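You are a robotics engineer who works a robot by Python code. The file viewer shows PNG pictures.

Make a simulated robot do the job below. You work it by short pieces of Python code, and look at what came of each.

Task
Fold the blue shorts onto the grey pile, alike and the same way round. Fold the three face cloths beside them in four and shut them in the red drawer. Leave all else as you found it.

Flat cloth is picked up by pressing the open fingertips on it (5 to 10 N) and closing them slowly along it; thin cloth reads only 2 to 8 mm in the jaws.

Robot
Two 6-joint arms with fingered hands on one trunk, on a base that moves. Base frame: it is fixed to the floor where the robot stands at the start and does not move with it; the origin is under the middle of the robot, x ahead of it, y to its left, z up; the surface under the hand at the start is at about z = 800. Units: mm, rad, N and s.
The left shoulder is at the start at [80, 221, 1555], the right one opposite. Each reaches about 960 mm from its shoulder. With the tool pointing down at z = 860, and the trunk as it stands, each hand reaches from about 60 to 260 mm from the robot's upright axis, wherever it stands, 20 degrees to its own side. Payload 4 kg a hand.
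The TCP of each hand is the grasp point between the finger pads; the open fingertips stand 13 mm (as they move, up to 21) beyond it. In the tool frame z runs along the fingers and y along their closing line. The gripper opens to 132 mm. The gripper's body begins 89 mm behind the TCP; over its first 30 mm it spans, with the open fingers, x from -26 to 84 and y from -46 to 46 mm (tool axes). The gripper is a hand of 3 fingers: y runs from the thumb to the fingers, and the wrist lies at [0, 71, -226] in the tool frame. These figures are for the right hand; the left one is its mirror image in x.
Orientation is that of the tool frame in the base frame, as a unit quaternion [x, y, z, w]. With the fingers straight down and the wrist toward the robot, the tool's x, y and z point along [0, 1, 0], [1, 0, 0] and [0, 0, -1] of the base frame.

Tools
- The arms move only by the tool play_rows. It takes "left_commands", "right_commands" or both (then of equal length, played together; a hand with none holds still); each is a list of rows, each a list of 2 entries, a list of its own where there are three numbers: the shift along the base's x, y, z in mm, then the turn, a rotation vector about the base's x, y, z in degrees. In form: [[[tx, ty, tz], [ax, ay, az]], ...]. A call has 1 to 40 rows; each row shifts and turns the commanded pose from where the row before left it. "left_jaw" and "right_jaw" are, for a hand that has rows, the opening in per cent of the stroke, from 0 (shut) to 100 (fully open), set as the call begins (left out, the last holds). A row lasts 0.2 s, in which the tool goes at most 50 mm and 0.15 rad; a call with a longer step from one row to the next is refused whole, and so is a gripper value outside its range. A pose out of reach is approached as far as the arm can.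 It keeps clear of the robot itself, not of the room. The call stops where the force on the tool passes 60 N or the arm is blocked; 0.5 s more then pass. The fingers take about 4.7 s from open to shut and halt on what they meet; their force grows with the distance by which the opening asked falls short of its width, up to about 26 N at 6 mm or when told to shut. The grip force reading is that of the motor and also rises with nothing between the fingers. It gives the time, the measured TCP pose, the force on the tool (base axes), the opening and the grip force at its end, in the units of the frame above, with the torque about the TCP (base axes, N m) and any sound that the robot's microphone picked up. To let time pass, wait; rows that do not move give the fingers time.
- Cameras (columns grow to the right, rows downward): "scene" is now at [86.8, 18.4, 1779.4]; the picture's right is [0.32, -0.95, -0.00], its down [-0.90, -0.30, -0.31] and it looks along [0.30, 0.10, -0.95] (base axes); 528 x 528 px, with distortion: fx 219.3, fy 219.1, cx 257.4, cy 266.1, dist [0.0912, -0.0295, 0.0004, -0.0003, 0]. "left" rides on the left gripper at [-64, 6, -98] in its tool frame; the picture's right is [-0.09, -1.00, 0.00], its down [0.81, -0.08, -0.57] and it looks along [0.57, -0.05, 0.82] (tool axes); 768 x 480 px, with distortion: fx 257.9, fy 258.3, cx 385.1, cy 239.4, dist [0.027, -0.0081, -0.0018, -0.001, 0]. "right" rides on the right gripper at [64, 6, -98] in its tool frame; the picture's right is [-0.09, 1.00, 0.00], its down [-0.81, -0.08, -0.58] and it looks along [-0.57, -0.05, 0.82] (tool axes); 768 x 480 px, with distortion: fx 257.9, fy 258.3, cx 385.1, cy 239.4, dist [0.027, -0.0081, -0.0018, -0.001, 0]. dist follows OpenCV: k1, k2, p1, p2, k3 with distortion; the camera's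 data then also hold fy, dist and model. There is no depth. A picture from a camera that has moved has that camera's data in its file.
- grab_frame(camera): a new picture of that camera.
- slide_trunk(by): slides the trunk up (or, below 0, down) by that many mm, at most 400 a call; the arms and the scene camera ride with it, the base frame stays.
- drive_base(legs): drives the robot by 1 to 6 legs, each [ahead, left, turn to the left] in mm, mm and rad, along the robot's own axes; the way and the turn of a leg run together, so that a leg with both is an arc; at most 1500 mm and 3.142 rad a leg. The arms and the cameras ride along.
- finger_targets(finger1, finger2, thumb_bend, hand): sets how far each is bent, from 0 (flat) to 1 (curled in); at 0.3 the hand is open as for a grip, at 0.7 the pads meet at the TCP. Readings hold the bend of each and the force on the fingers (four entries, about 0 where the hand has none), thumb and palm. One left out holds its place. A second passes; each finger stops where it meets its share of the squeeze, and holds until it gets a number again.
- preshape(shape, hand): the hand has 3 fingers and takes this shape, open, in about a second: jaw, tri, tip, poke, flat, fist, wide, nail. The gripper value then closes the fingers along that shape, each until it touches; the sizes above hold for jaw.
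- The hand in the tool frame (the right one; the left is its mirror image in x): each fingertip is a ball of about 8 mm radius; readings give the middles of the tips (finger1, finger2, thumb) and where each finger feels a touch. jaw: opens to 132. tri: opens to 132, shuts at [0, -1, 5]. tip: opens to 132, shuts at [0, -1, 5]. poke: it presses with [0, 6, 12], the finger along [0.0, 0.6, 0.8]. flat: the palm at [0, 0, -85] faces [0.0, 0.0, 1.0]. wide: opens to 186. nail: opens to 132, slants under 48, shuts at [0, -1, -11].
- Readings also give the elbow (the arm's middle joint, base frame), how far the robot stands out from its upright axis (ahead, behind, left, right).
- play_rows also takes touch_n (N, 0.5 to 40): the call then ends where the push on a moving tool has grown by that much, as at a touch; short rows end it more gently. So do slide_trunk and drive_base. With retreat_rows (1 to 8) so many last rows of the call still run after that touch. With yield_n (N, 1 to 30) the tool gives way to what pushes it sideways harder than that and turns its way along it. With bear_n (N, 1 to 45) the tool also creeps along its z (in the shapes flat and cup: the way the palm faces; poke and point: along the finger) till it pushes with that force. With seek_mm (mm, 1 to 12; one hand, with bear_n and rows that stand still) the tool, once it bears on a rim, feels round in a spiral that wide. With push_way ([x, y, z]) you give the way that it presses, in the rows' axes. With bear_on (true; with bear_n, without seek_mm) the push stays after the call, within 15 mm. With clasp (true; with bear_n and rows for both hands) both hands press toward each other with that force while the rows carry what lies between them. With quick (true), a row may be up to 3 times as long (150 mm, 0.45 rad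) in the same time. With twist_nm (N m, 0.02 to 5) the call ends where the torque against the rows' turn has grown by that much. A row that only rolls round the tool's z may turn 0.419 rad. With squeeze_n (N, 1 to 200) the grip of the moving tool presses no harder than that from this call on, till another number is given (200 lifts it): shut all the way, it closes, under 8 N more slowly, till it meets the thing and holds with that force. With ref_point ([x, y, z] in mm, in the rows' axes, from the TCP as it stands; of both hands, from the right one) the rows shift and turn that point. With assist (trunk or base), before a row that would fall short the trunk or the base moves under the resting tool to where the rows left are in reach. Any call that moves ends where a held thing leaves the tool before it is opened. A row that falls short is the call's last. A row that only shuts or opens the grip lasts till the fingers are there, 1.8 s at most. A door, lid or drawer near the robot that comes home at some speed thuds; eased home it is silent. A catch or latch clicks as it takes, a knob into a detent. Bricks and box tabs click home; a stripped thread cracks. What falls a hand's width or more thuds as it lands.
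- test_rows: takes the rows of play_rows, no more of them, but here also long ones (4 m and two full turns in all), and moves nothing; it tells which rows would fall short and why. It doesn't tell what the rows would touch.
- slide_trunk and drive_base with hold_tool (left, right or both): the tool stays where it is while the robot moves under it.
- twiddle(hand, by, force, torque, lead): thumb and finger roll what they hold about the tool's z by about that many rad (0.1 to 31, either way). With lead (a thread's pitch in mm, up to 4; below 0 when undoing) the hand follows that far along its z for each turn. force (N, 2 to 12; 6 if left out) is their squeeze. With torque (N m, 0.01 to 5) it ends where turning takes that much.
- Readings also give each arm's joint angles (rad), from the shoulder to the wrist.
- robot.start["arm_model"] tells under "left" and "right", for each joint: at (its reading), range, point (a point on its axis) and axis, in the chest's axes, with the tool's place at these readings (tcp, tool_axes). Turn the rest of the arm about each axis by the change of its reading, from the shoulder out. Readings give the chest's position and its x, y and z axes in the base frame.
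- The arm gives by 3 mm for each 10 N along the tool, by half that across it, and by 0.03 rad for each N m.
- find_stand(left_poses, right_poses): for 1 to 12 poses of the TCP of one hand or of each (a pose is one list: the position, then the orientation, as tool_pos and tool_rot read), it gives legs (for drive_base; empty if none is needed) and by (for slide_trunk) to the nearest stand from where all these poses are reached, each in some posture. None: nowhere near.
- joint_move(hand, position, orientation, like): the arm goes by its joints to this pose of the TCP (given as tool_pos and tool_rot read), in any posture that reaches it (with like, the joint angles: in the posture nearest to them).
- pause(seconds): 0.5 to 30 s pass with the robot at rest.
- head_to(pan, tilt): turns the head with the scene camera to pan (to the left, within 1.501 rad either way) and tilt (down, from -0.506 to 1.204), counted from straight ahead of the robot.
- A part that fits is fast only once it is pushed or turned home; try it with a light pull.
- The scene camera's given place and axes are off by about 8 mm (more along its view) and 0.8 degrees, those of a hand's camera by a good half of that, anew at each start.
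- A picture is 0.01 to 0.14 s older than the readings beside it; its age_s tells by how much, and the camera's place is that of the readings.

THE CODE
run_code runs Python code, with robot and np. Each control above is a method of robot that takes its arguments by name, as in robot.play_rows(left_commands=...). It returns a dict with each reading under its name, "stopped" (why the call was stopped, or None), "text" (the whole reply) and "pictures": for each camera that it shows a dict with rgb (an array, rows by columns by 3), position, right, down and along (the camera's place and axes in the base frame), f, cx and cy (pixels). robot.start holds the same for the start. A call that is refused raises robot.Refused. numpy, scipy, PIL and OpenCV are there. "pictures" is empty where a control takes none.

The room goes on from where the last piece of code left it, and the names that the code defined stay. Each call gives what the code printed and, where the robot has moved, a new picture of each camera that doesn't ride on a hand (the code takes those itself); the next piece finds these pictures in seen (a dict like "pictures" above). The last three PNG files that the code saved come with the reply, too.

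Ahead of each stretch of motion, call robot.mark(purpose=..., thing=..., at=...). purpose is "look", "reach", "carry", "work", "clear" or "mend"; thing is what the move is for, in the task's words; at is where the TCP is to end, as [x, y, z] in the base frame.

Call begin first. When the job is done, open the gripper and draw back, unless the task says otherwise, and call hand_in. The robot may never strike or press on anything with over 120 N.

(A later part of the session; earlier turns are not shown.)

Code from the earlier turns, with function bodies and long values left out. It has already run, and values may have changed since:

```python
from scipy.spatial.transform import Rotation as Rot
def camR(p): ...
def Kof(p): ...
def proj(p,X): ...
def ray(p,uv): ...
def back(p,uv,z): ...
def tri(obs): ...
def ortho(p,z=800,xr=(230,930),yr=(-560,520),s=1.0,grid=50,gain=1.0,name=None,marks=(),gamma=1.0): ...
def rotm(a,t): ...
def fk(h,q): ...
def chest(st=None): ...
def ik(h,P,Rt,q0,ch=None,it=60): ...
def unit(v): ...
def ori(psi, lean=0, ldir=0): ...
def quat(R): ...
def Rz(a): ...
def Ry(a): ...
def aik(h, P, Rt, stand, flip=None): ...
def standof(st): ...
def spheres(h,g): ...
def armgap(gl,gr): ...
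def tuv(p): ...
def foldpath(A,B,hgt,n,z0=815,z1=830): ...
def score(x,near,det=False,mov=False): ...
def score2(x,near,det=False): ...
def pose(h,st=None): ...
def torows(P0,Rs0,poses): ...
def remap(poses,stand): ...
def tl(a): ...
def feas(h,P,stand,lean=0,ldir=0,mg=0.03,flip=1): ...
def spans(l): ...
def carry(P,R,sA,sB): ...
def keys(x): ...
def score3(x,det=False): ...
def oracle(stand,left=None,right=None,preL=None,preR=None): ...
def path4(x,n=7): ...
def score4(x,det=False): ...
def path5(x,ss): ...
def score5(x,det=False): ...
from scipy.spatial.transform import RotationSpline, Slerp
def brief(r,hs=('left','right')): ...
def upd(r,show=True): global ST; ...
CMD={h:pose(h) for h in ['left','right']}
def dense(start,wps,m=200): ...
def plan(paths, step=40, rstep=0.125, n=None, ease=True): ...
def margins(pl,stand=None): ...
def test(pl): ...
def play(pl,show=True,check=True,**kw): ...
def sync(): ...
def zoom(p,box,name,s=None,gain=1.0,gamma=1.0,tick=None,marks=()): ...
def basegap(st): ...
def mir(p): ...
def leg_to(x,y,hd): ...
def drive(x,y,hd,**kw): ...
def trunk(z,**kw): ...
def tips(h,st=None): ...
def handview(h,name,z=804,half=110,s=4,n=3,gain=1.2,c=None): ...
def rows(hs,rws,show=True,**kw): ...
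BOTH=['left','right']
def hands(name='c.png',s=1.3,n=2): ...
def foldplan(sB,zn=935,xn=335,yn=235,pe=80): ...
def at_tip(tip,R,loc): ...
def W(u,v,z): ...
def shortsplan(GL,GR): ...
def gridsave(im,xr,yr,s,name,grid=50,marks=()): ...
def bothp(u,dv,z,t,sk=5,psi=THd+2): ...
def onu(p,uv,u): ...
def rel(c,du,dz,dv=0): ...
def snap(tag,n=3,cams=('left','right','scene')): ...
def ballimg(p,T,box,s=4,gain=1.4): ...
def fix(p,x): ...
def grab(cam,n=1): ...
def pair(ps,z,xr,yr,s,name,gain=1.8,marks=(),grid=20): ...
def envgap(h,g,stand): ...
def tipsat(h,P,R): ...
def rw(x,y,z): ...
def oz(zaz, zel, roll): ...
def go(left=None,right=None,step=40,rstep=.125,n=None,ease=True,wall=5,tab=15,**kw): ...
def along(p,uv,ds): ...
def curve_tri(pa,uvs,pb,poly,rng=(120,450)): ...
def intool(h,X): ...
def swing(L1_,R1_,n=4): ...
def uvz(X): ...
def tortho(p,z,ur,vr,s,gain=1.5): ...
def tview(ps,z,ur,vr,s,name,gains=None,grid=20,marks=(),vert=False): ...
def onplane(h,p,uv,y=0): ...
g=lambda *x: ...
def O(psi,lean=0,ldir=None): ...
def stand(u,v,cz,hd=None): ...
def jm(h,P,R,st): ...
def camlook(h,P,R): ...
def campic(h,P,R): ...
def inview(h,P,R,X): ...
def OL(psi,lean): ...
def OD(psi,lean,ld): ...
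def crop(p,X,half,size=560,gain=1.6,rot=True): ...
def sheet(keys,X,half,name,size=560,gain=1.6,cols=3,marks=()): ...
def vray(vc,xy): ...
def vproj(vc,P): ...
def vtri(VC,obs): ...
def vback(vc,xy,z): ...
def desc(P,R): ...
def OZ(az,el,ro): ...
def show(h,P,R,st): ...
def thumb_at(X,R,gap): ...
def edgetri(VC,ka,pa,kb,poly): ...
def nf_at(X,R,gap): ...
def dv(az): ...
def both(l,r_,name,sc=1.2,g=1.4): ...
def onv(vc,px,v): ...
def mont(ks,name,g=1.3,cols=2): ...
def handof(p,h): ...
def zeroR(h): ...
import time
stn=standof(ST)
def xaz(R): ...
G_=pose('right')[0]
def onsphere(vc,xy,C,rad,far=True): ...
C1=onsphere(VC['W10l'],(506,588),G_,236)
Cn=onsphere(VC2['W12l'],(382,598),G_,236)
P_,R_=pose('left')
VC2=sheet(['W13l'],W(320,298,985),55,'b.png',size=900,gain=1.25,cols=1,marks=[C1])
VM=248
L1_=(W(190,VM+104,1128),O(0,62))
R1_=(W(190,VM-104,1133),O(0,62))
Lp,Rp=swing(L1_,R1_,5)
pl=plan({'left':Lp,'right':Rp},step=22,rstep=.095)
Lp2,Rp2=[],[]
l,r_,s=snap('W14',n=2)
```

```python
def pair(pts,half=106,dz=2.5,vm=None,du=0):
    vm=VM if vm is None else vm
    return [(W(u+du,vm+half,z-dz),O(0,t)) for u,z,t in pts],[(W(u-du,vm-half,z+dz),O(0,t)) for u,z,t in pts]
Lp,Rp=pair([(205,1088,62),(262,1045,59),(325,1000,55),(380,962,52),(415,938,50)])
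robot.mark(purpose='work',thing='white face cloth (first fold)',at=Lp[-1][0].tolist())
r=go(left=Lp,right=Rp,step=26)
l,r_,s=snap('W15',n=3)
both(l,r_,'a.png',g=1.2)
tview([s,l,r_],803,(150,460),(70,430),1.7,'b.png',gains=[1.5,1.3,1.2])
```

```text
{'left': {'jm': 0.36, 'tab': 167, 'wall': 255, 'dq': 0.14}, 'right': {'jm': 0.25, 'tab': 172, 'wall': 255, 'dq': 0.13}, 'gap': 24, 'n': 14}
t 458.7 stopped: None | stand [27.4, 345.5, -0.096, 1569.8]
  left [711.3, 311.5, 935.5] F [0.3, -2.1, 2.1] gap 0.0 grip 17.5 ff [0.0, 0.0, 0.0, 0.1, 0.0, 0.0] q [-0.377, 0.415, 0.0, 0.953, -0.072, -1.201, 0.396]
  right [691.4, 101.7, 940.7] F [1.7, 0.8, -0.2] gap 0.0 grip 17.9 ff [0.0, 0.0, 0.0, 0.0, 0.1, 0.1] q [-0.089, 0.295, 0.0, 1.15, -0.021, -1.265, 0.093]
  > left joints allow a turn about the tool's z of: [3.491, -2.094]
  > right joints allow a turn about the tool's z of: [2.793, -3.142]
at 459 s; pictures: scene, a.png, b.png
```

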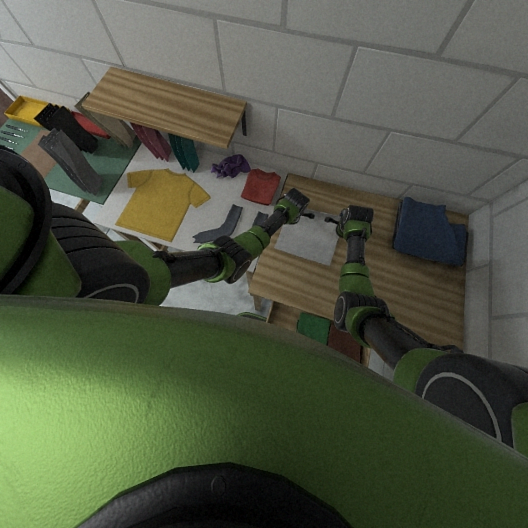

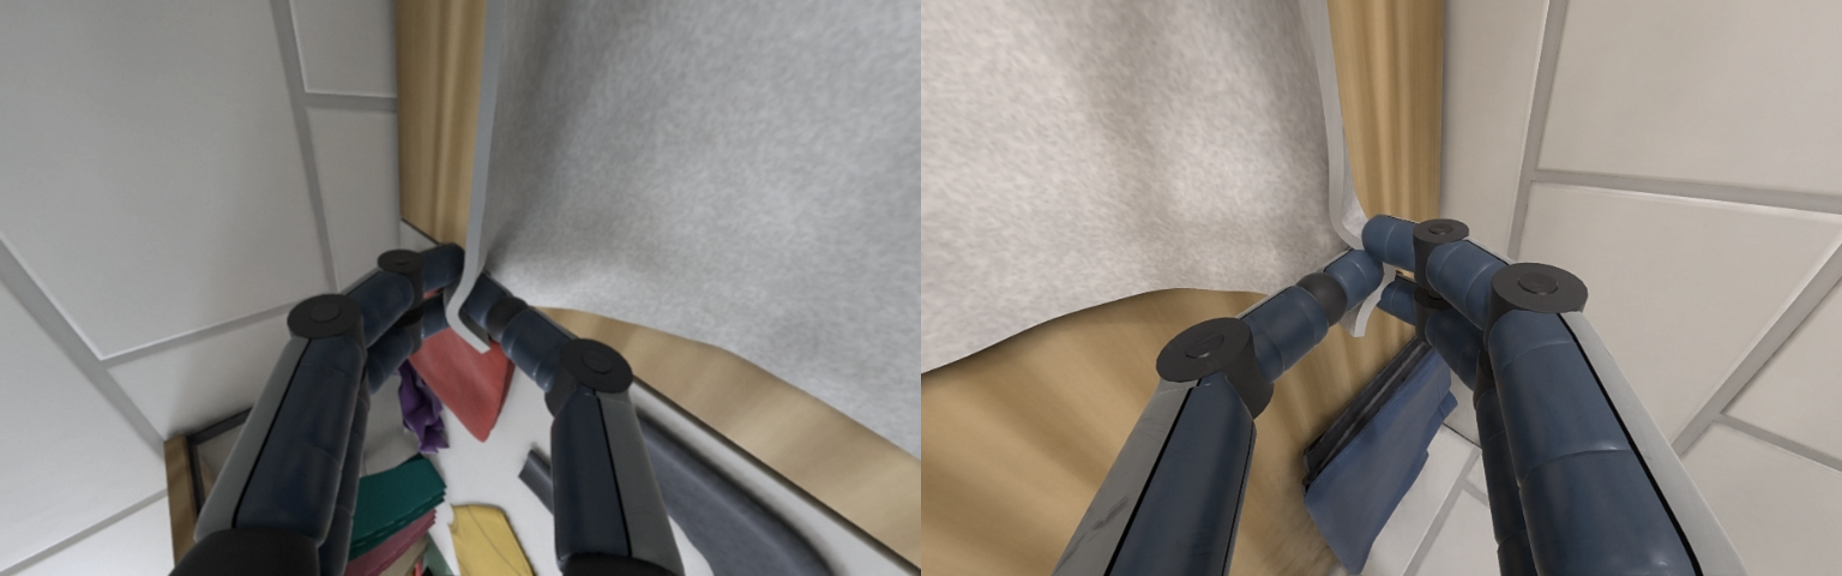

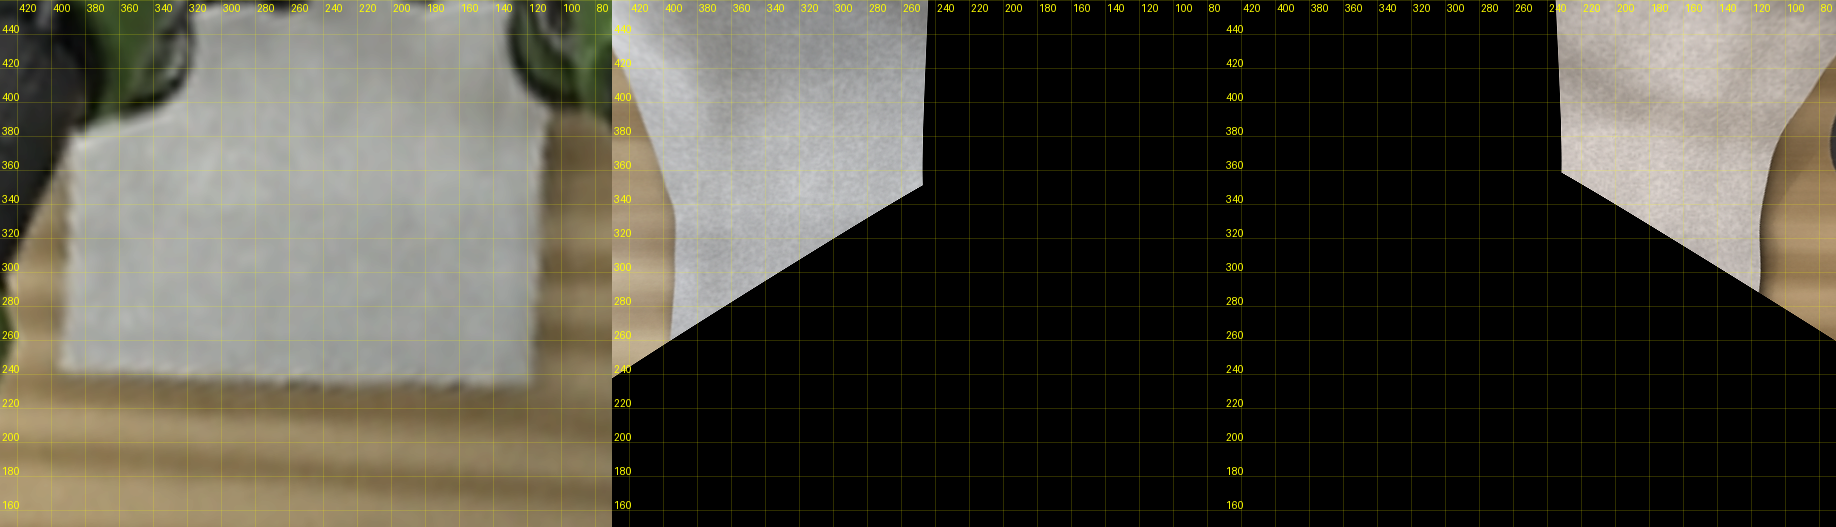

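```python
def pr(u,z,t,vm,du,dz): return (W(u+du,vm+106,z-dz),O(0,t)),(W(u-du,vm-106,z+dz),O(0,t))
P4=[pr(408,924,51,250,1,2),pr(368,899,53,252,2,1.5),pr(318,866,55,254,4,1),pr(253,836,55,256,5,0)]
r=go(left=[a for a,b in P4],right=[b for a,b in P4],step=22)
l,r_,s=snap('W16',n=3)
both(l,r_,'a.png',g=1.2)
tview([s],803,(150,460),(70,430),2.4,'b.png',gains=[1.5,1.3,1.2])
```

```text
{'left': {'jm': 0.43, 'tab': 59, 'wall': 258, 'dq': 0.05}, 'right': {'jm': 0.72, 'tab': 59, 'wall': 259, 'dq': 0.05}, 'gap': 28, 'n': 12}
t 461.9 stopped: None | stand [25.8, 345.8, -0.096, 1569.8]
  left [555.5, 335.0, 835.9] F [0.9, -2.3, 2.4] gap 0.0 grip 17.9 ff [0.1, 0.0, 0.1, 0.1, 0.0, 0.0] q [-0.532, 0.049, 0.0, 1.103, -0.162, -0.929, 0.613]
  right [526.7, 125.6, 836.2] F [1.9, 0.3, -0.1] gap 0.0 grip 17.5 ff [0.0, 0.0, 0.0, 0.1, 0.0, 0.1] q [-0.166, -0.099, 0.0, 1.267, -0.052, -0.906, 0.194]
  > left joints allow a turn about the tool's z of: [2.094, -2.094]
  > right joints allow a turn about the tool's z of: [2.618, -3.142]
at 462 s; pictures: scene, a.png, b.png
```

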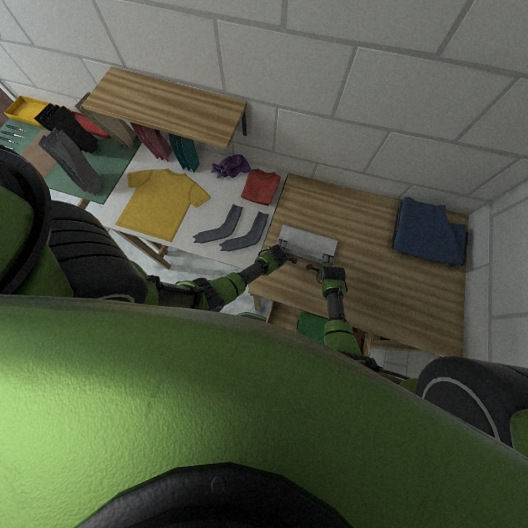

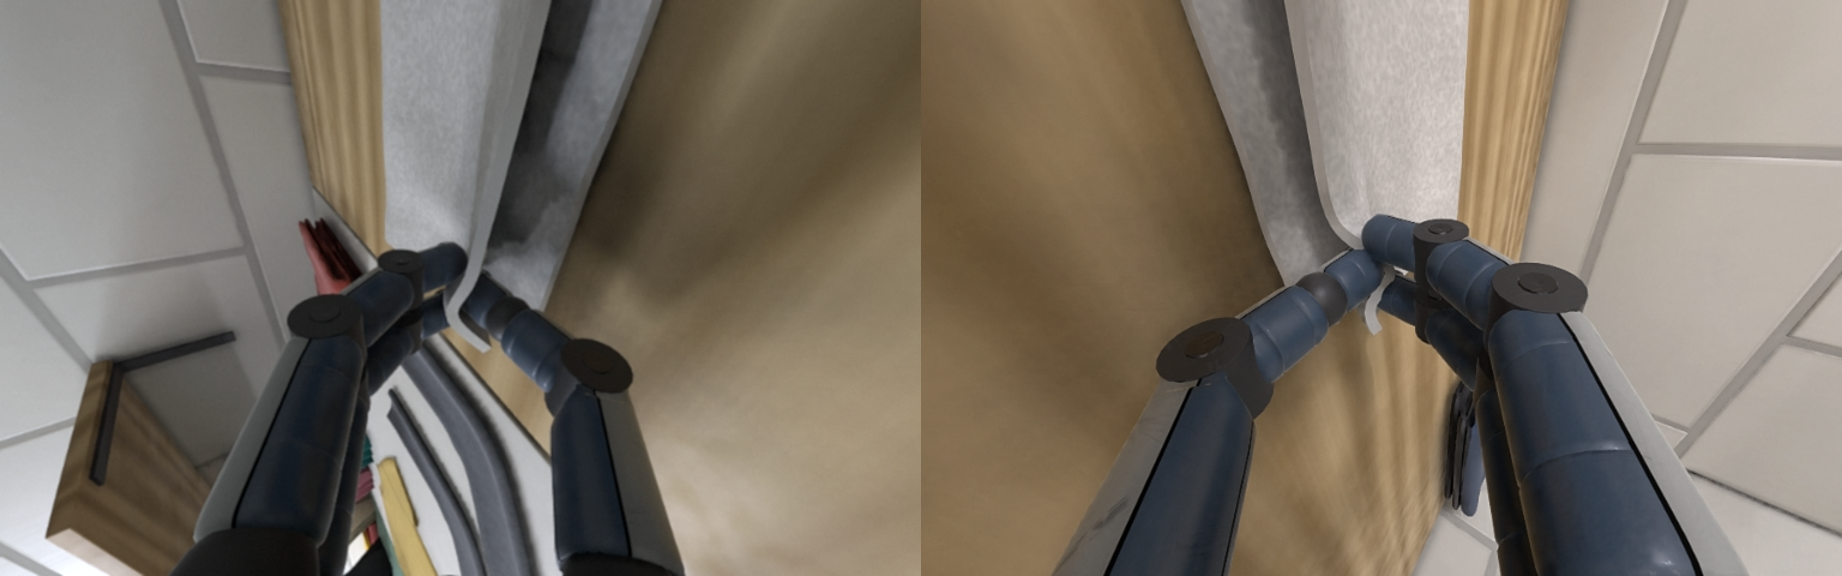

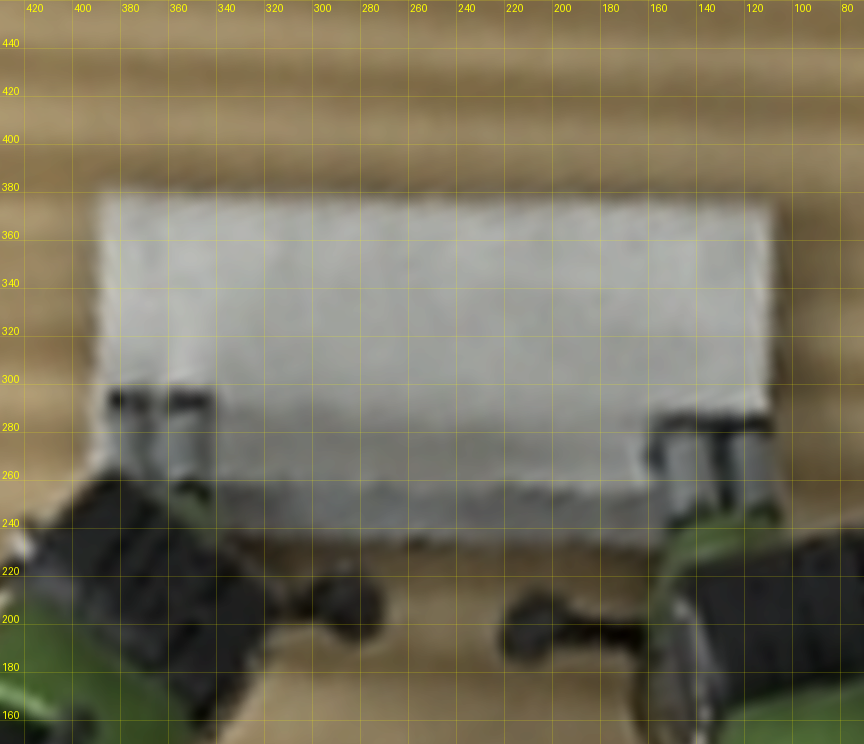

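```python
for p_,pts in [(l,[(551,2),(520,80),(490,160),(470,220),(455,255)]),(r_,[(217,2),(245,80),(268,150),(290,210),(303,240)])]:
    print([uvz(np.ravel(back(p_,np.array(q,float),802))).tolist() for q in pts])
print(desc(*pose('left')), desc(*pose('right')))
```

```text
[[234.0, 271.0, 802.0], [235.0, 290.0, 802.0], [236.0, 317.0, 802.0], [236.0, 344.0, 802.0], [238.0, 366.0, 802.0]]
[[232.0, 225.0, 802.0], [232.0, 207.0, 802.0], [231.0, 185.0, 802.0], [232.0, 159.0, 802.0], [233.0, 143.0, 802.0]]
[257. 361. 836.] az-0 el-35 roll-0 [248. 150. 836.] az0 el-35 roll0
at 462 s; pictures: none, as the robot has not moved
```

```python
for cz in (1400,1380):
    st=stand(-270,322,cz);print('chest',cz)
    for P,R in [(W(307,262,817),O(-91,0)),(W(307,262,905),OD(-106,5,-30)),(W(340,255,958),OD(-138,16,-15)),(W(385,245,955),OL(-180,28)),(W(351,245,928),OL(-180,42)),(W(306,245,897),OL(-180,54)),(W(252,245,864),OL(-180,61)),(W(197,245,840),OL(-180,62))]:
        show('left',P,R,st)
    show('right',W(215,70,900),OZ(22,-26,85),st)
    st=stand(-520,322,cz)
    for (u,z,ln) in [(-53,838,62),(-70,810,53),(-98,772,44),(-112,748,36),(-124,739,32),(-153,795,30),(-140,870,28)]:
        show('left',W(u,245,z),OL(-180,ln),st)
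    for ub in (-520,):
        st=stand(ub,322,cz)
        for u in (-330,-283,-150,-30):
            for ln in (50,62): show('right',W(u,70,733),O(0,ln),st)
```

```text
chest 1400
left [307. 262. 817.] az0 el-90 roll91 jm 0.13 [-0.61  0.75  0.    0.6  -0.57 -1.76 -0.96] [ 94. 344. 115.]
left [307. 262. 905.] az-30 el-85 roll76 jm 0.13 [-0.63  0.56  0.    1.2  -0.69 -1.87 -1.37] [176. 348.  99.]
left [340. 255. 958.] az-15 el-74 roll123 jm 0.5 [-0.65  0.45  0.    1.49 -0.78 -1.51 -1.8 ] [214. 323.  90.]
left [385. 245. 955.] az0 el-62 roll-180 jm 0.66 [-0.63  0.36  0.    1.49 -0.77 -0.9  -2.34] [200. 284.  88.]
left [351. 245. 928.] az0 el-48 roll-180 jm 1.05 [-0.72  0.19  0.    1.52 -1.22 -0.77 -1.92] [173. 319.  76.]
left [306. 245. 897.] az0 el-36 roll-180 jm 1.04 [-0.82  0.07  0.    1.44 -1.72 -0.83 -1.43] [120. 365.  69.]
left [252. 245. 864.] az-0 el-29 roll-180 jm 0.91 [-0.95  0.01  0.    1.33 -1.95 -1.03 -1.17] [ 60. 419.  61.]
left [197. 245. 840.] az0 el-28 roll-180 jm 0.79 [-1.08 -0.04  0.    1.3  -1.94 -1.19 -1.13] [ 33. 474.  48.]
right [215.  70. 900.] az22 el-26 roll85 jm 0.25 [ 0.6  -0.21  0.    1.83  1.18 -1.76  0.22] [107. 336.  51.]
left [-53. 245. 838.] az0 el-28 roll-180 jm 0.79 [-1.08 -0.04  0.    1.29 -1.95 -1.19 -1.13] [124. 651.  48.]
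left [-70. 245. 810.] az-0 el-37 roll-180 jm 0.77 [-1.1  -0.06  0.    1.34 -1.77 -1.14 -1.22] [124. 651.  45.]
left [-98. 245. 772.] az0 el-46 roll-180 jm 0.73 [-1.14 -0.07  0.    1.33 -1.6  -1.13 -1.28] [128. 651.  40.]
left [-112.  245.  748.] az0 el-54 roll-180 jm 0.74 [-1.13 -0.07  0.    1.35 -1.44 -1.08 -1.37] [125. 651.  41.]
left [-124.  245.  739.] az0 el-58 roll-180 jm 0.74 [-1.13 -0.07  0.    1.37 -1.36 -1.08 -1.42] [128. 651.  41.]
left [-153.  245.  795.] az-0 el-60 roll-180 jm 0.67 [-1.2  -0.15  0.    1.63 -1.23 -1.19 -1.61] [173. 651.  35.]
left [-140.  245.  870.] az0 el-62 roll-180 jm 0.7 [-1.14 -0.15  0.    1.86 -1.1  -1.24 -1.88] [206. 651.  42.]
right [-330.   70.  733.] az-0 el-40 roll-0 jm -0.12 [ 1.99 -0.84  0.    1.94  0.17 -1.17 -2.06] [358. 476.  27.]
right [-330.   70.  733.] az0 el-28 roll0 jm -0.74 [ 2.61 -0.74  0.    1.81  0.19 -1.42 -2.67] [311. 476. 101.]
right [-283.   70.  733.] az-0 el-40 roll-0 jm 0.34 [ 0.75 -0.81  0.    1.94  0.14 -1.   -0.82] [311. 476. -69.]
right [-283.   70.  733.] az0 el-28 roll0 jm 0.13 [ 1.74 -0.8   0.    1.82  0.42 -1.13 -1.94] [325. 476. -18.]
right [-150.   70.  733.] az-0 el-40 roll-0 jm 0.63 [ 0.18 -0.52  0.    1.83  0.03 -1.14 -0.2 ] [178. 476.  38.]
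right [-150.   70.  733.] az0 el-28 roll0 jm 0.58 [ 0.24 -0.58  0.    1.76  0.12 -0.82 -0.31] [192. 476.  30.]
right [-30.  70. 733.] az-0 el-40 roll-0 jm 0.78 [ 0.11 -0.22  0.    1.62  0.02 -1.23 -0.11] [ 59. 476.  65.]
right [-30.  70. 733.] az0 el-28 roll0 jm 0.86 [ 0.12 -0.29  0.    1.59  0.06 -0.92 -0.15] [ 72. 476.  56.]
chest 1380
left [307. 262. 817.] az0 el-90 roll91 jm 0.17 [-0.61  0.72  0.    0.72 -0.58 -1.83 -1.02] [ 94. 344. 113.]
left [307. 262. 905.] az-30 el-85 roll76 jm 0.09 [-0.63  0.57  0.    1.25 -0.71 -1.92 -1.4 ] [176. 348. 100.]
left [340. 255. 958.] az-15 el-74 roll123 jm 0.46 [-0.65  0.46  0.    1.52 -0.78 -1.55 -1.84] [197. 323.  91.]
left [385. 245. 955.] az0 el-62 roll-180 jm 0.62 [-0.63  0.37  0.    1.53 -0.74 -0.94 -2.39] [182. 284.  88.]
left [351. 245. 928.] az0 el-48 roll-180 jm 1.0 [-0.72  0.19  0.    1.57 -1.17 -0.79 -2.  ] [169. 319.  76.]
left [306. 245. 897.] az0 el-36 roll-180 jm 1.04 [-0.82  0.07  0.    1.51 -1.66 -0.83 -1.51] [120. 365.  70.]
left [252. 245. 864.] az-0 el-29 roll-180 jm 0.92 [-0.95 -0.01  0.    1.41 -1.91 -1.01 -1.24] [ 60. 419.  61.]
left [197. 245. 840.] az0 el-28 roll-180 jm 0.79 [-1.08 -0.06  0.    1.39 -1.92 -1.17 -1.2 ] [ 33. 474.  48.]
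right [215.  70. 900.] az22 el-26 roll85 jm 0.23 [ 0.6  -0.21  0.    1.89  1.19 -1.78  0.27] [107. 336.  50.]
left [-53. 245. 838.] az0 el-28 roll-180 jm 0.79 [-1.08 -0.06  0.    1.38 -1.92 -1.17 -1.19] [124. 651.  48.]
left [-70. 245. 810.] az-0 el-37 roll-180 jm 0.77 [-1.1  -0.08  0.    1.42 -1.74 -1.13 -1.29] [124. 651.  45.]
left [-98. 245. 772.] az0 el-46 roll-180 jm 0.73 [-1.14 -0.09  0.    1.42 -1.57 -1.13 -1.35] [128. 651.  41.]
left [-112.  245.  748.] az0 el-54 roll-180 jm 0.74 [-1.13 -0.09  0.    1.43 -1.41 -1.09 -1.44] [125. 651.  42.]
left [-124.  245.  739.] az0 el-58 roll-180 jm 0.74 [-1.13 -0.09  0.    1.45 -1.33 -1.09 -1.48] [128. 651.  41.]
left [-153.  245.  795.] az-0 el-60 roll-180 jm 0.67 [-1.2  -0.16  0.    1.7  -1.21 -1.21 -1.67] [173. 651.  35.]
left [-140.  245.  870.] az0 el-62 roll-180 jm 0.65 [-1.14 -0.14  0.    1.92 -1.09 -1.27 -1.93] [206. 651.  41.]
right [-330.   70.  733.] az-0 el-40 roll-0 jm -0.12 [ 1.99 -0.87  0.    2.01  0.17 -1.22 -2.05] [358. 476.  26.]
right [-330.   70.  733.] az0 el-28 roll0 jm -0.74 [ 2.61 -0.76  0.    1.89  0.19 -1.46 -2.66] [296. 476. 100.]
right [-283.   70.  733.] az-0 el-40 roll-0 jm 0.31 [ 0.75 -0.84  0.    2.01  0.14 -1.04 -0.81] [311. 476. -67.]
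right [-283.   70.  733.] az0 el-28 roll0 jm 0.13 [ 1.74 -0.83  0.    1.9   0.41 -1.17 -1.92] [325. 476. -18.]
right [-150.   70.  733.] az-0 el-40 roll-0 jm 0.62 [ 0.18 -0.54  0.    1.9   0.03 -1.2  -0.19] [178. 476.  38.]
right [-150.   70.  733.] az0 el-28 roll0 jm 0.55 [ 0.24 -0.6   0.    1.84  0.12 -0.87 -0.3 ] [192. 476.  30.]
right [-30.  70. 733.] az-0 el-40 roll-0 jm 0.72 [ 0.11 -0.23  0.    1.69  0.02 -1.29 -0.11] [ 59. 476.  64.]
right [-30.  70. 733.] az0 el-28 roll0 jm 0.84 [ 0.12 -0.31  0.    1.66  0.06 -0.97 -0.15] [ 72. 476.  54.]
at 462 s; pictures: none, as the robot has not moved
```

```python
robot.mark(purpose='clear',thing='white face cloth',at=W(190,362,880).tolist())
r=rows(BOTH,[[[0,0,0],[0,0,0]]]*3,left_jaw=18,right_jaw=18,squeeze_n=200)
Lp=[(W(228,362,840),O(0,55)),(W(200,362,856),O(0,54)),(W(186,358,890),O(-4,51))]
Rp=[(W(219,150,840),O(0,55)),(W(191,146,856),O(0,55)),(W(172,132,890),O(0,55))]
r=go(left=Lp,right=Rp,step=18)
l,r_,s=snap('W17',n=3)
both(l,r_,'a.png',g=1.2)
tview([s,l,r_],806,(190,410),(90,420),1.9,'b.png',gains=[1.5,1.3,1.2])
```

```text
t 463.3 stopped: None | stand [25.6, 345.8, -0.096, 1569.8]
  left [555.5, 335.1, 835.9] F [0.8, -1.9, 2.8] gap 24.1 grip 0.0 ff [0.1, 0.0, 0.0, 0.1, 0.0, 0.0] q [-0.532, 0.049, 0.0, 1.103, -0.161, -0.929, 0.611]
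  right [526.6, 125.6, 836.2] F [2.0, 0.0, 0.1] gap 24.4 grip 0.1 ff [0.0, 0.0, 0.1, 0.0, 0.1, 0.1] q [-0.166, -0.099, 0.0, 1.267, -0.054, -0.906, 0.194]
  > left joints allow a turn about the tool's z of: [2.094, -2.094]
  > right joints allow a turn about the tool's z of: [2.618, -3.142]
{'left': {'jm': 0.72, 'tab': 59, 'wall': 421, 'dq': 0.07}, 'right': {'jm': 0.8, 'tab': 60, 'wall': 430, 'dq': 0.07}, 'gap': 27, 'n': 8}
t 466.0 stopped: None | stand [24.6, 346.0, -0.096, 1569.8]
  left [484.4, 338.2, 890.2] F [0.6, -2.0, 1.9] gap 24.1 grip 0.2 ff [0.0, 0.0, 0.0, 0.1, 0.1, 0.1] q [-0.611, -0.162, 0.0, 1.531, -0.103, -1.206, 0.569]
  right [448.5, 115.1, 889.7] F [1.9, 0.5, 0.0] gap 24.4 grip 0.1 ff [0.1, 0.0, 0.1, 0.0, 0.0, 0.1] q [-0.143, -0.361, 0.0, 1.66, -0.042, -1.037, 0.159]
  > left joints allow a turn about the tool's z of: [3.84, -1.745]
  > right joints allow a turn about the tool's z of: [2.793, -3.142]
at 466 s; pictures: scene, a.png, b.png
```

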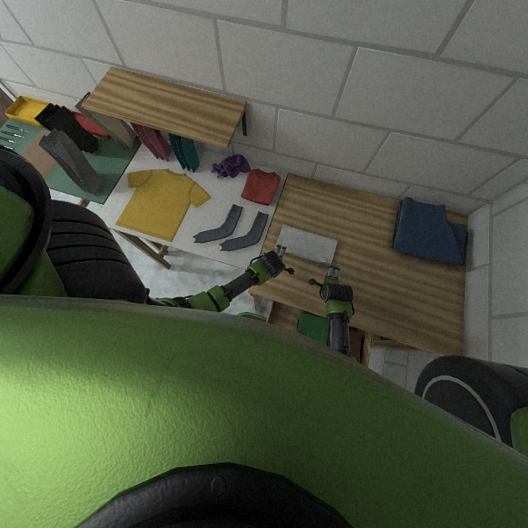

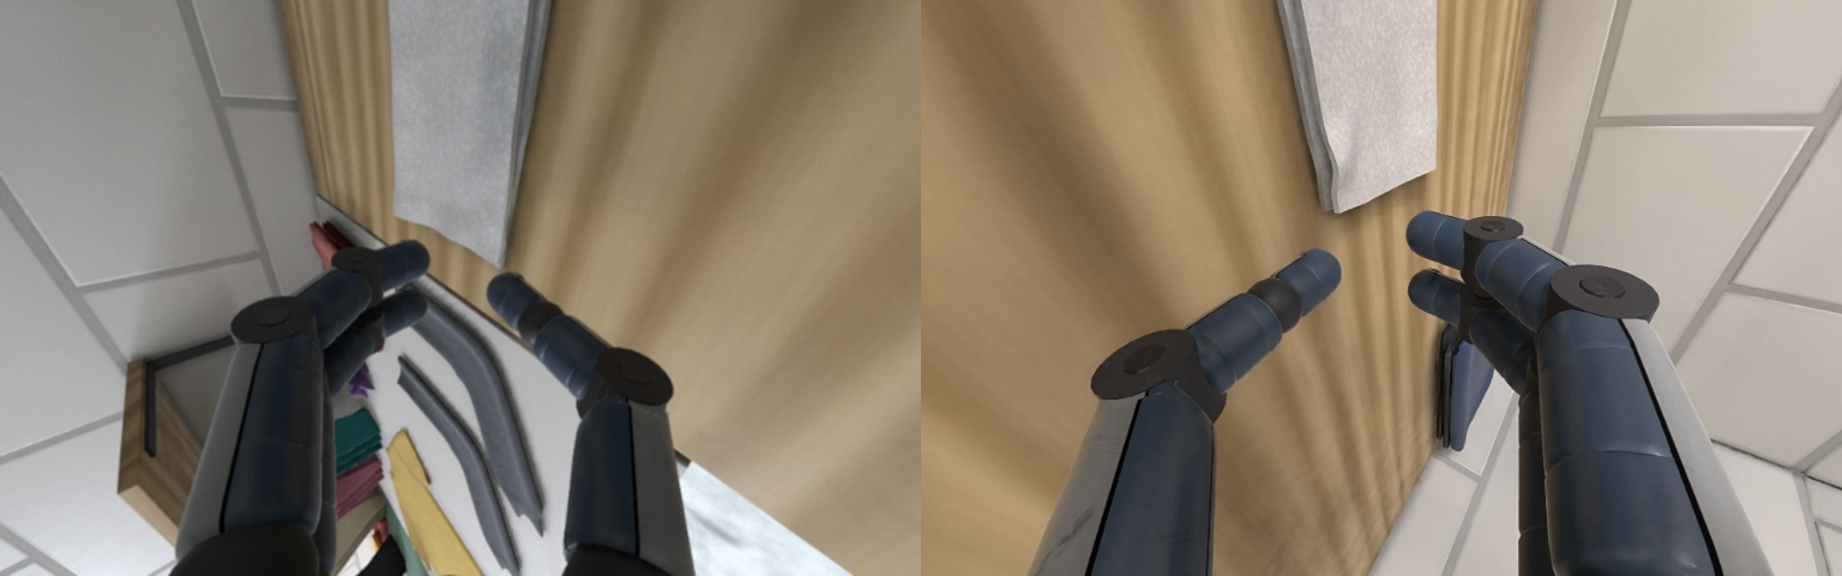

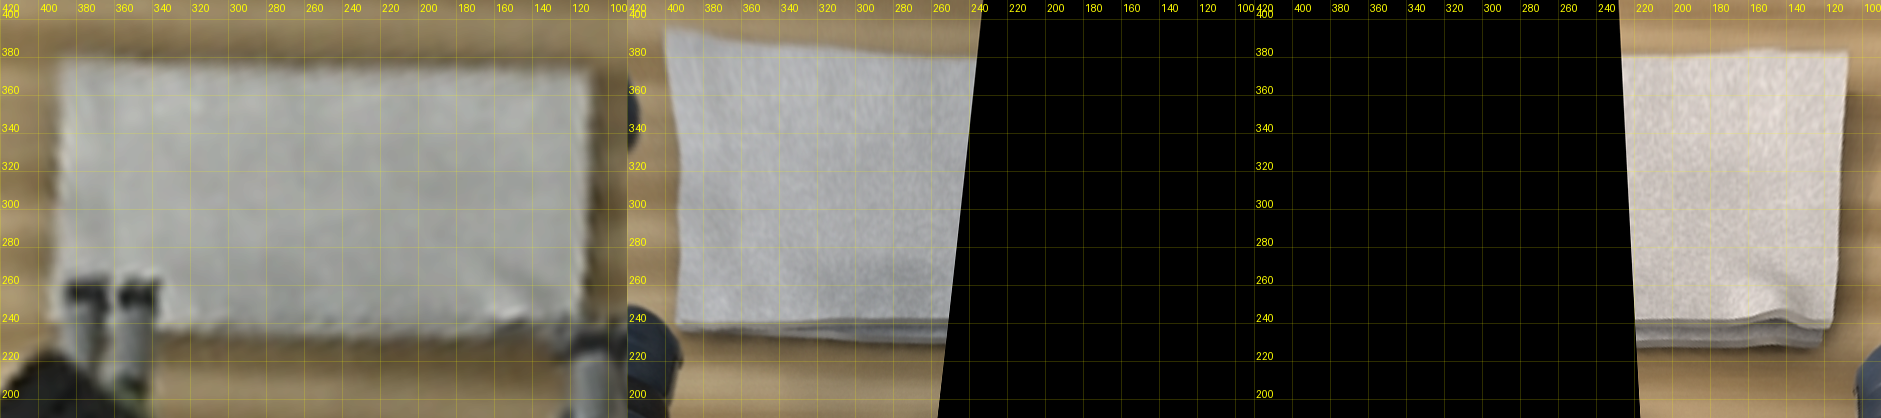

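```python
Pp=W(305,261.5,819); Rp_=O(-91.4,0)
Ltop=(W(305,261.5,1048),Rp_); Rtop=(W(150,45,1070),O(0,55))
sl=Slerp([0,1],Rot.from_matrix([CMD['left'][1],Rp_]))
Lp=[(W(215,335,955),sl(.3).as_matrix()),(W(265,295,1018),sl(.68).as_matrix()),Ltop]
Rp=[(W(163,100,950),O(0,55)),(W(155,66,1020),O(0,55)),Rtop]
pl=plan({'left':Lp,'right':Rp},step=40,rstep=.135)
m=margins(pl);print(m); t=test(pl);print(t)
if min(m['left']['jm'],m['right']['jm'])>0.03 and m['gap']>20 and 'every row is in reach' in t:
    robot.mark(purpose='reach',thing='white face cloth (second fold)',at=Pp.tolist())
    r=play(pl,left_jaw=44)
    trunk(1390)
    print(desc(*pose('left')), desc(*pose('right')))
    l,r_,s=snap('W18',n=3)
    both(l,r_,'a.png',g=1.2)
    tview([l],809,(190,410),(90,420),2.5,'b.png',gains=[1.3],marks=[Pp])
```

```text
{'left': {'jm': -0.01, 'tab': 130, 'wall': 346, 'dq': 0.13}, 'right': {'jm': 0.31, 'tab': 120, 'wall': 451, 'dq': 0.06}, 'gap': 52, 'n': 15}
left hand would fall short: row 11 (row 11: joint 5 at its end (1 is at the shoulder); short by 15.0 mm and 0.122 rad; another posture of the arm reaches the last pose; with assist the robot looks for a place from which the rows are in reach)
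at 466 s; pictures: scene
```

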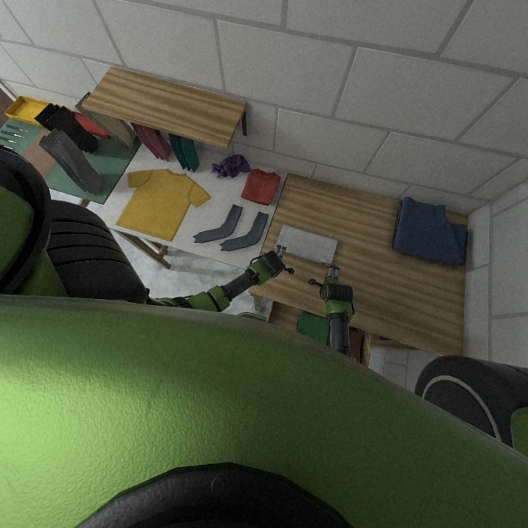

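```python
Ltop=(W(305,261.5,1040),OD(-91.4,3,-10))
Lp=[(W(222,335,950),OD(-32,42,-10)),(W(272,295,1008),OD(-70,24,-15)),Ltop]
pl=plan({'left':Lp,'right':Rp},step=40,rstep=.135)
m=margins(pl);print(m); t=test(pl);print(t)
if min(m['left']['jm'],m['right']['jm'])>0.03 and m['gap']>20 and 'every row is in reach' in t:
    robot.mark(purpose='reach',thing='white face cloth (second fold)',at=Pp.tolist())
    r=play(pl,left_jaw=44)
    trunk(1390)
    print(desc(*pose('left')), desc(*pose('right')))
    l,r_,s=snap('W18',n=3)
    both(l,r_,'a.png',g=1.2)
    tview([l],809,(190,410),(90,420),2.5,'b.png',gains=[1.3],marks=[Pp])
```

```text
{'left': {'jm': 0.07, 'tab': 130, 'wall': 349, 'dq': 0.13}, 'right': {'jm': 0.31, 'tab': 121, 'wall': 451, 'dq': 0.06}, 'gap': 52, 'n': 15}
every row is in reach
t 469.7 stopped: None | stand [25.7, 344.7, -0.094, 1569.8]
  left [594.4, 230.7, 1039.3] F [5.6, 3.4, -0.9] gap 57.4 grip 0.0 ff [0.1, 0.0, 0.1, 0.1, 0.1, 0.1] q [-0.623, 0.639, 0.0, 0.97, -0.627, -1.934, -1.086]
  right [418.4, 30.1, 1070.0] F [1.6, 0.7, 0.0] gap 24.4 grip 0.1 ff [0.0, 0.0, 0.1, 0.0, 0.0, 0.1] q [0.274, -0.473, 0.0, 2.269, 0.073, -1.539, -0.267]
  > left joints allow a turn about the tool's z of: [1.92, -0.175]
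  > right joints allow a turn about the tool's z of: [0.175, -2.443]
t 470.7 stopped: None | stand [26.1, 344.7, -0.096, 1536.7]
  left [594.0, 230.4, 1007.1] F [5.7, 3.3, -0.1] gap 57.4 grip 0.1 ff [0.0, 0.1, 0.0, 0.0, 0.0, 0.0] q [-0.623, 0.637, 0.0, 0.976, -0.627, -1.939, -1.086]
  right [418.8, 29.3, 1037.6] F [1.9, 0.1, -0.1] gap 24.4 grip 0.1 ff [0.0, 0.0, 0.0, 0.1, 0.0, 0.0] q [0.276, -0.471, 0.0, 2.269, 0.073, -1.543, -0.269]
  > right hand out of reach, approached as far as the arm can: row 1 (row 1: the arm would meet the robot's body; short by 146.0 mm and 0.0 rad)
[ 305.  261. 1007.] az-13 el-87 roll79 [ 150.   44. 1038.] az0 el-35 roll0
at 471 s; pictures: scene, a.png, b.png
```

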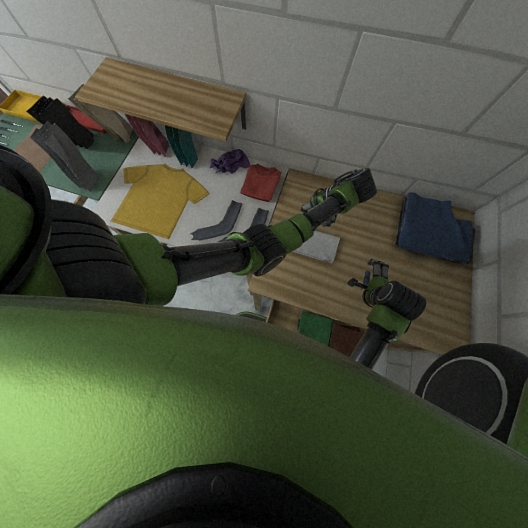

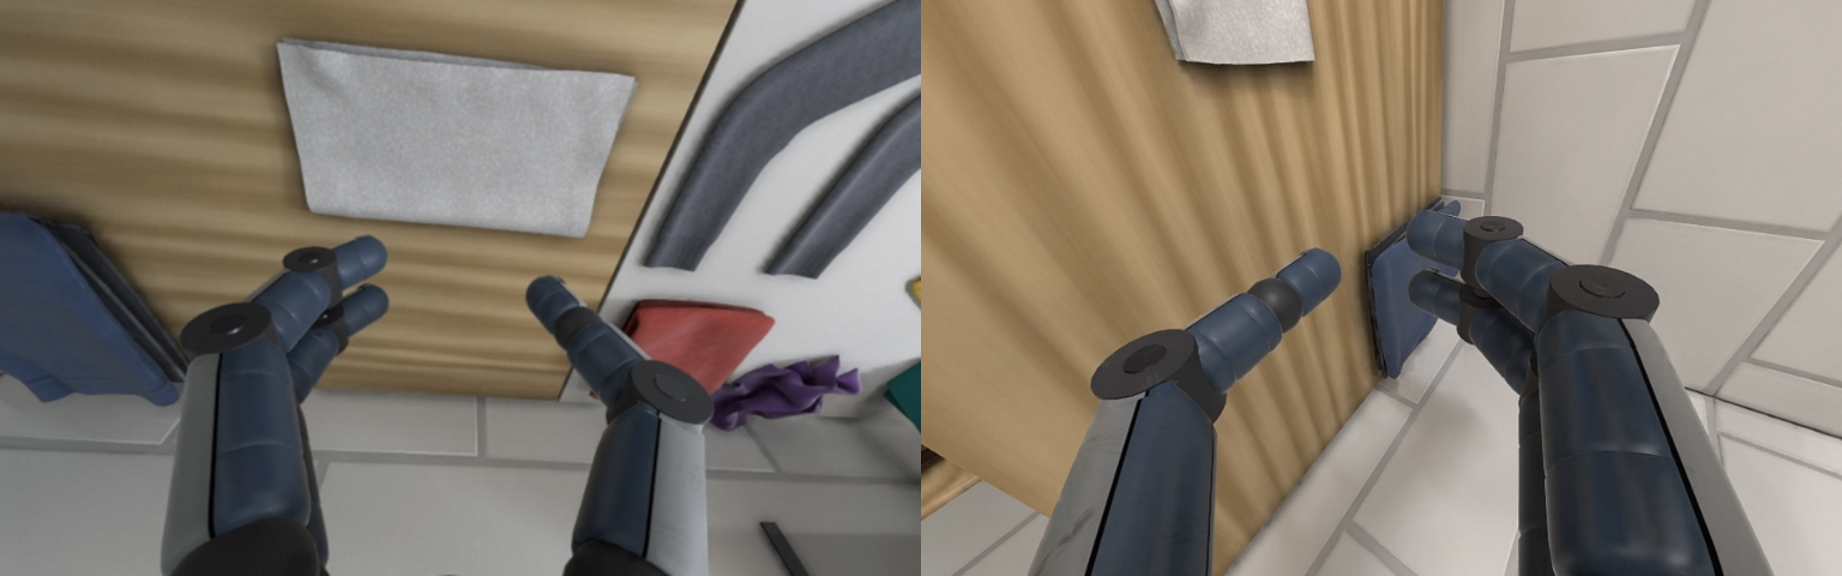

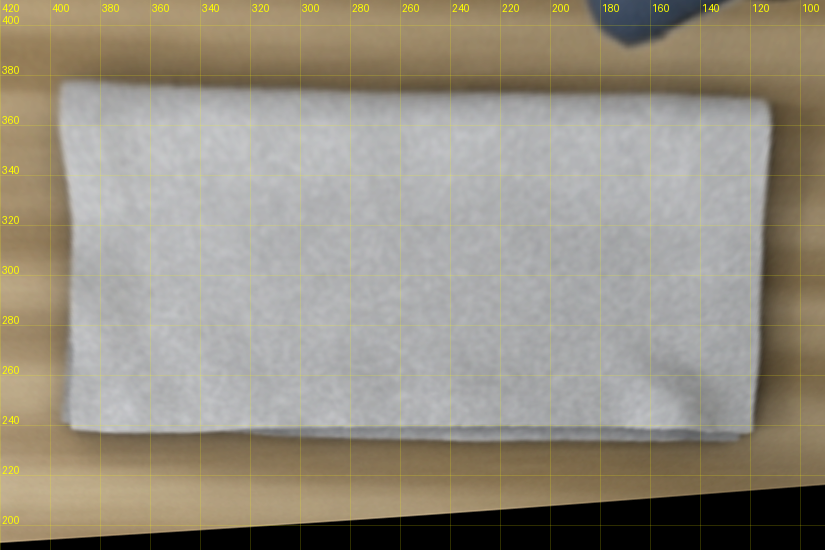

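```python
r=go(right=[(W(265,25,1037),O(0,55))],step=45)
trunk(1390)
print(desc(*pose('left')), desc(*pose('right')))
l,r_,s=snap('W19',n=3)
tview([l],809,(190,410),(90,420),2.5,'b.png',gains=[1.3],marks=[Pp])
```

```text
{'right': {'jm': 0.33, 'tab': 260, 'wall': 406, 'dq': 0.09}, 'gap': 120, 'n': 5}
t 472.3 stopped: None | stand [26.4, 344.6, -0.096, 1536.7]
  left [594.0, 230.9, 1006.2] F [5.7, 3.3, -0.7] gap 57.4 grip 0.0 ff [0.1, 0.0, 0.0, 0.1, 0.0, 0.1] q [-0.623, 0.635, 0.0, 0.977, -0.627, -1.937, -1.086]
  right [530.2, 0.5, 1036.1] F [1.7, 0.7, 0.3] gap 24.4 grip 0.1 ff [0.1, 0.1, 0.1, 0.0, 0.0, 0.1] q [0.232, -0.15, 0.0, 2.019, 0.063, -1.611, -0.222]
  > right joints allow a turn about the tool's z of: [3.316, -2.443]
t 474.7 stopped: None | stand [26.0, 344.8, -0.096, 1390.0]
  left [593.6, 231.1, 860.0] F [5.6, 3.1, -0.1] gap 57.4 grip 0.1 ff [0.0, 0.1, 0.1, 0.1, 0.1, 0.0] q [-0.623, 0.635, 0.0, 0.979, -0.627, -1.939, -1.087]
  right [530.7, 0.5, 890.1] F [1.4, 0.3, 0.1] gap 24.4 grip 0.0 ff [0.0, 0.0, 0.0, 0.1, 0.0, 0.0] q [0.232, -0.148, 0.0, 2.019, 0.063, -1.611, -0.222]
[305. 262. 860.] az-10 el-87 roll81 [264.  26. 890.] az0 el-35 roll0
at 475 s; pictures: scene, b.png
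```

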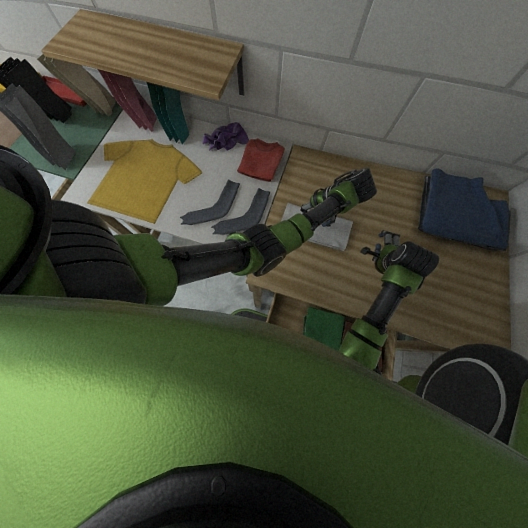

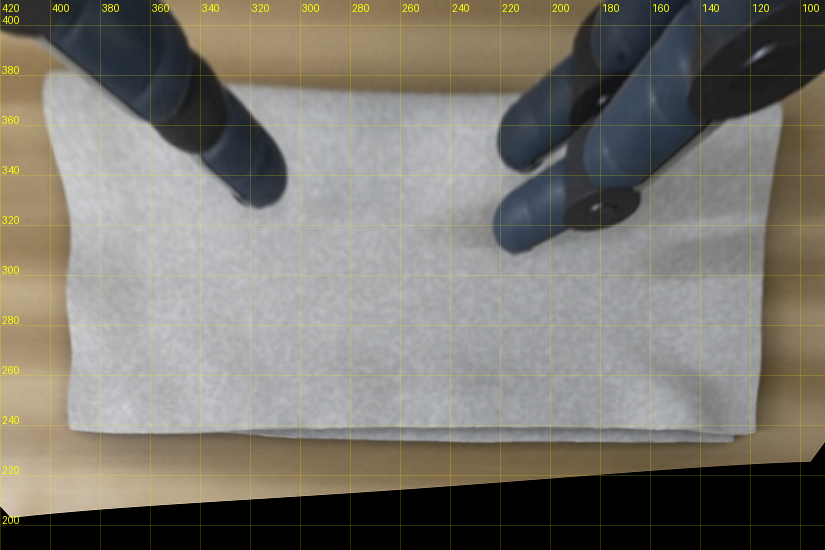

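```python
Pp=W(304.5,262,820)
r=go(left=[(Pp,Rp_)],step=14,tab=5)
r=rows(['left'],[[[0,0,0],[0,0,0]]]*5,bear_n=9)
r=rows(['left'],[[[0,0,0],[0,0,0]]]*13,bear_n=9,left_jaw=0,squeeze_n=12)
print(desc(*pose('left')))
l,r_,s=snap('W20',n=2)
both(l,r_,'a.png',g=1.2)
```

```text
{'left': {'jm': 0.09, 'tab': 97, 'wall': 347, 'dq': 0.07}, 'gap': 101, 'n': 5}
t 476.2 stopped: None | stand [25.8, 344.8, -0.094, 1390.0]
  left [593.6, 231.3, 820.6] F [5.5, 3.4, 2.3] gap 57.4 grip 0.1 ff [0.0, 0.1, 0.1, 0.0, 0.1, 0.1] q [-0.616, 0.705, 0.0, 0.738, -0.586, -1.829, -1.019]
  right [530.6, 0.4, 889.4] F [1.3, 0.2, -0.1] gap 24.4 grip 0.0 ff [0.0, 0.0, 0.0, 0.0, 0.0, 0.0] q [0.234, -0.148, 0.0, 2.016, 0.063, -1.609, -0.223]
  > left joints allow a turn about the tool's z of: [1.92, -0.524]
t 477.9 stopped: None | stand [24.8, 345.0, -0.094, 1390.0]
  left [593.7, 231.1, 819.3] F [4.4, 3.6, 9.6] gap 57.3 grip 0.2 ff [0.0, 0.0, 0.0, 0.0, 0.1, 0.0] q [-0.614, 0.709, 0.0, 0.726, -0.583, -1.82, -1.014]
  right [530.4, 0.4, 889.4] F [1.4, -0.1, -0.2] gap 24.4 grip 0.1 ff [0.0, 0.1, 0.1, 0.0, 0.0, 0.0] q [0.232, -0.147, 0.0, 2.014, 0.063, -1.609, -0.222]
  > left joints allow a turn about the tool's z of: [1.92, -0.524]
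t 483.5 stopped: None | stand [25.0, 345.0, -0.094, 1389.9]
  left [594.7, 230.2, 818.0] F [4.7, 3.4, 8.7] gap 13.9 grip 11.6 ff [0.1, 0.0, 0.0, 0.1, 0.1, 0.0] q [-0.616, 0.717, 0.0, 0.705, -0.583, -1.812, -1.007]
  right [530.5, 0.4, 889.5] F [1.9, 0.4, -0.1] gap 24.4 grip 0.1 ff [0.0, 0.0, 0.0, 0.0, 0.1, 0.0] q [0.232, -0.147, 0.0, 2.014, 0.063, -1.609, -0.222]
  > left joints allow a turn about the tool's z of: [1.92, -0.524]
[306. 261. 818.] az2 el-90 roll93
at 484 s; pictures: scene, a.png
```

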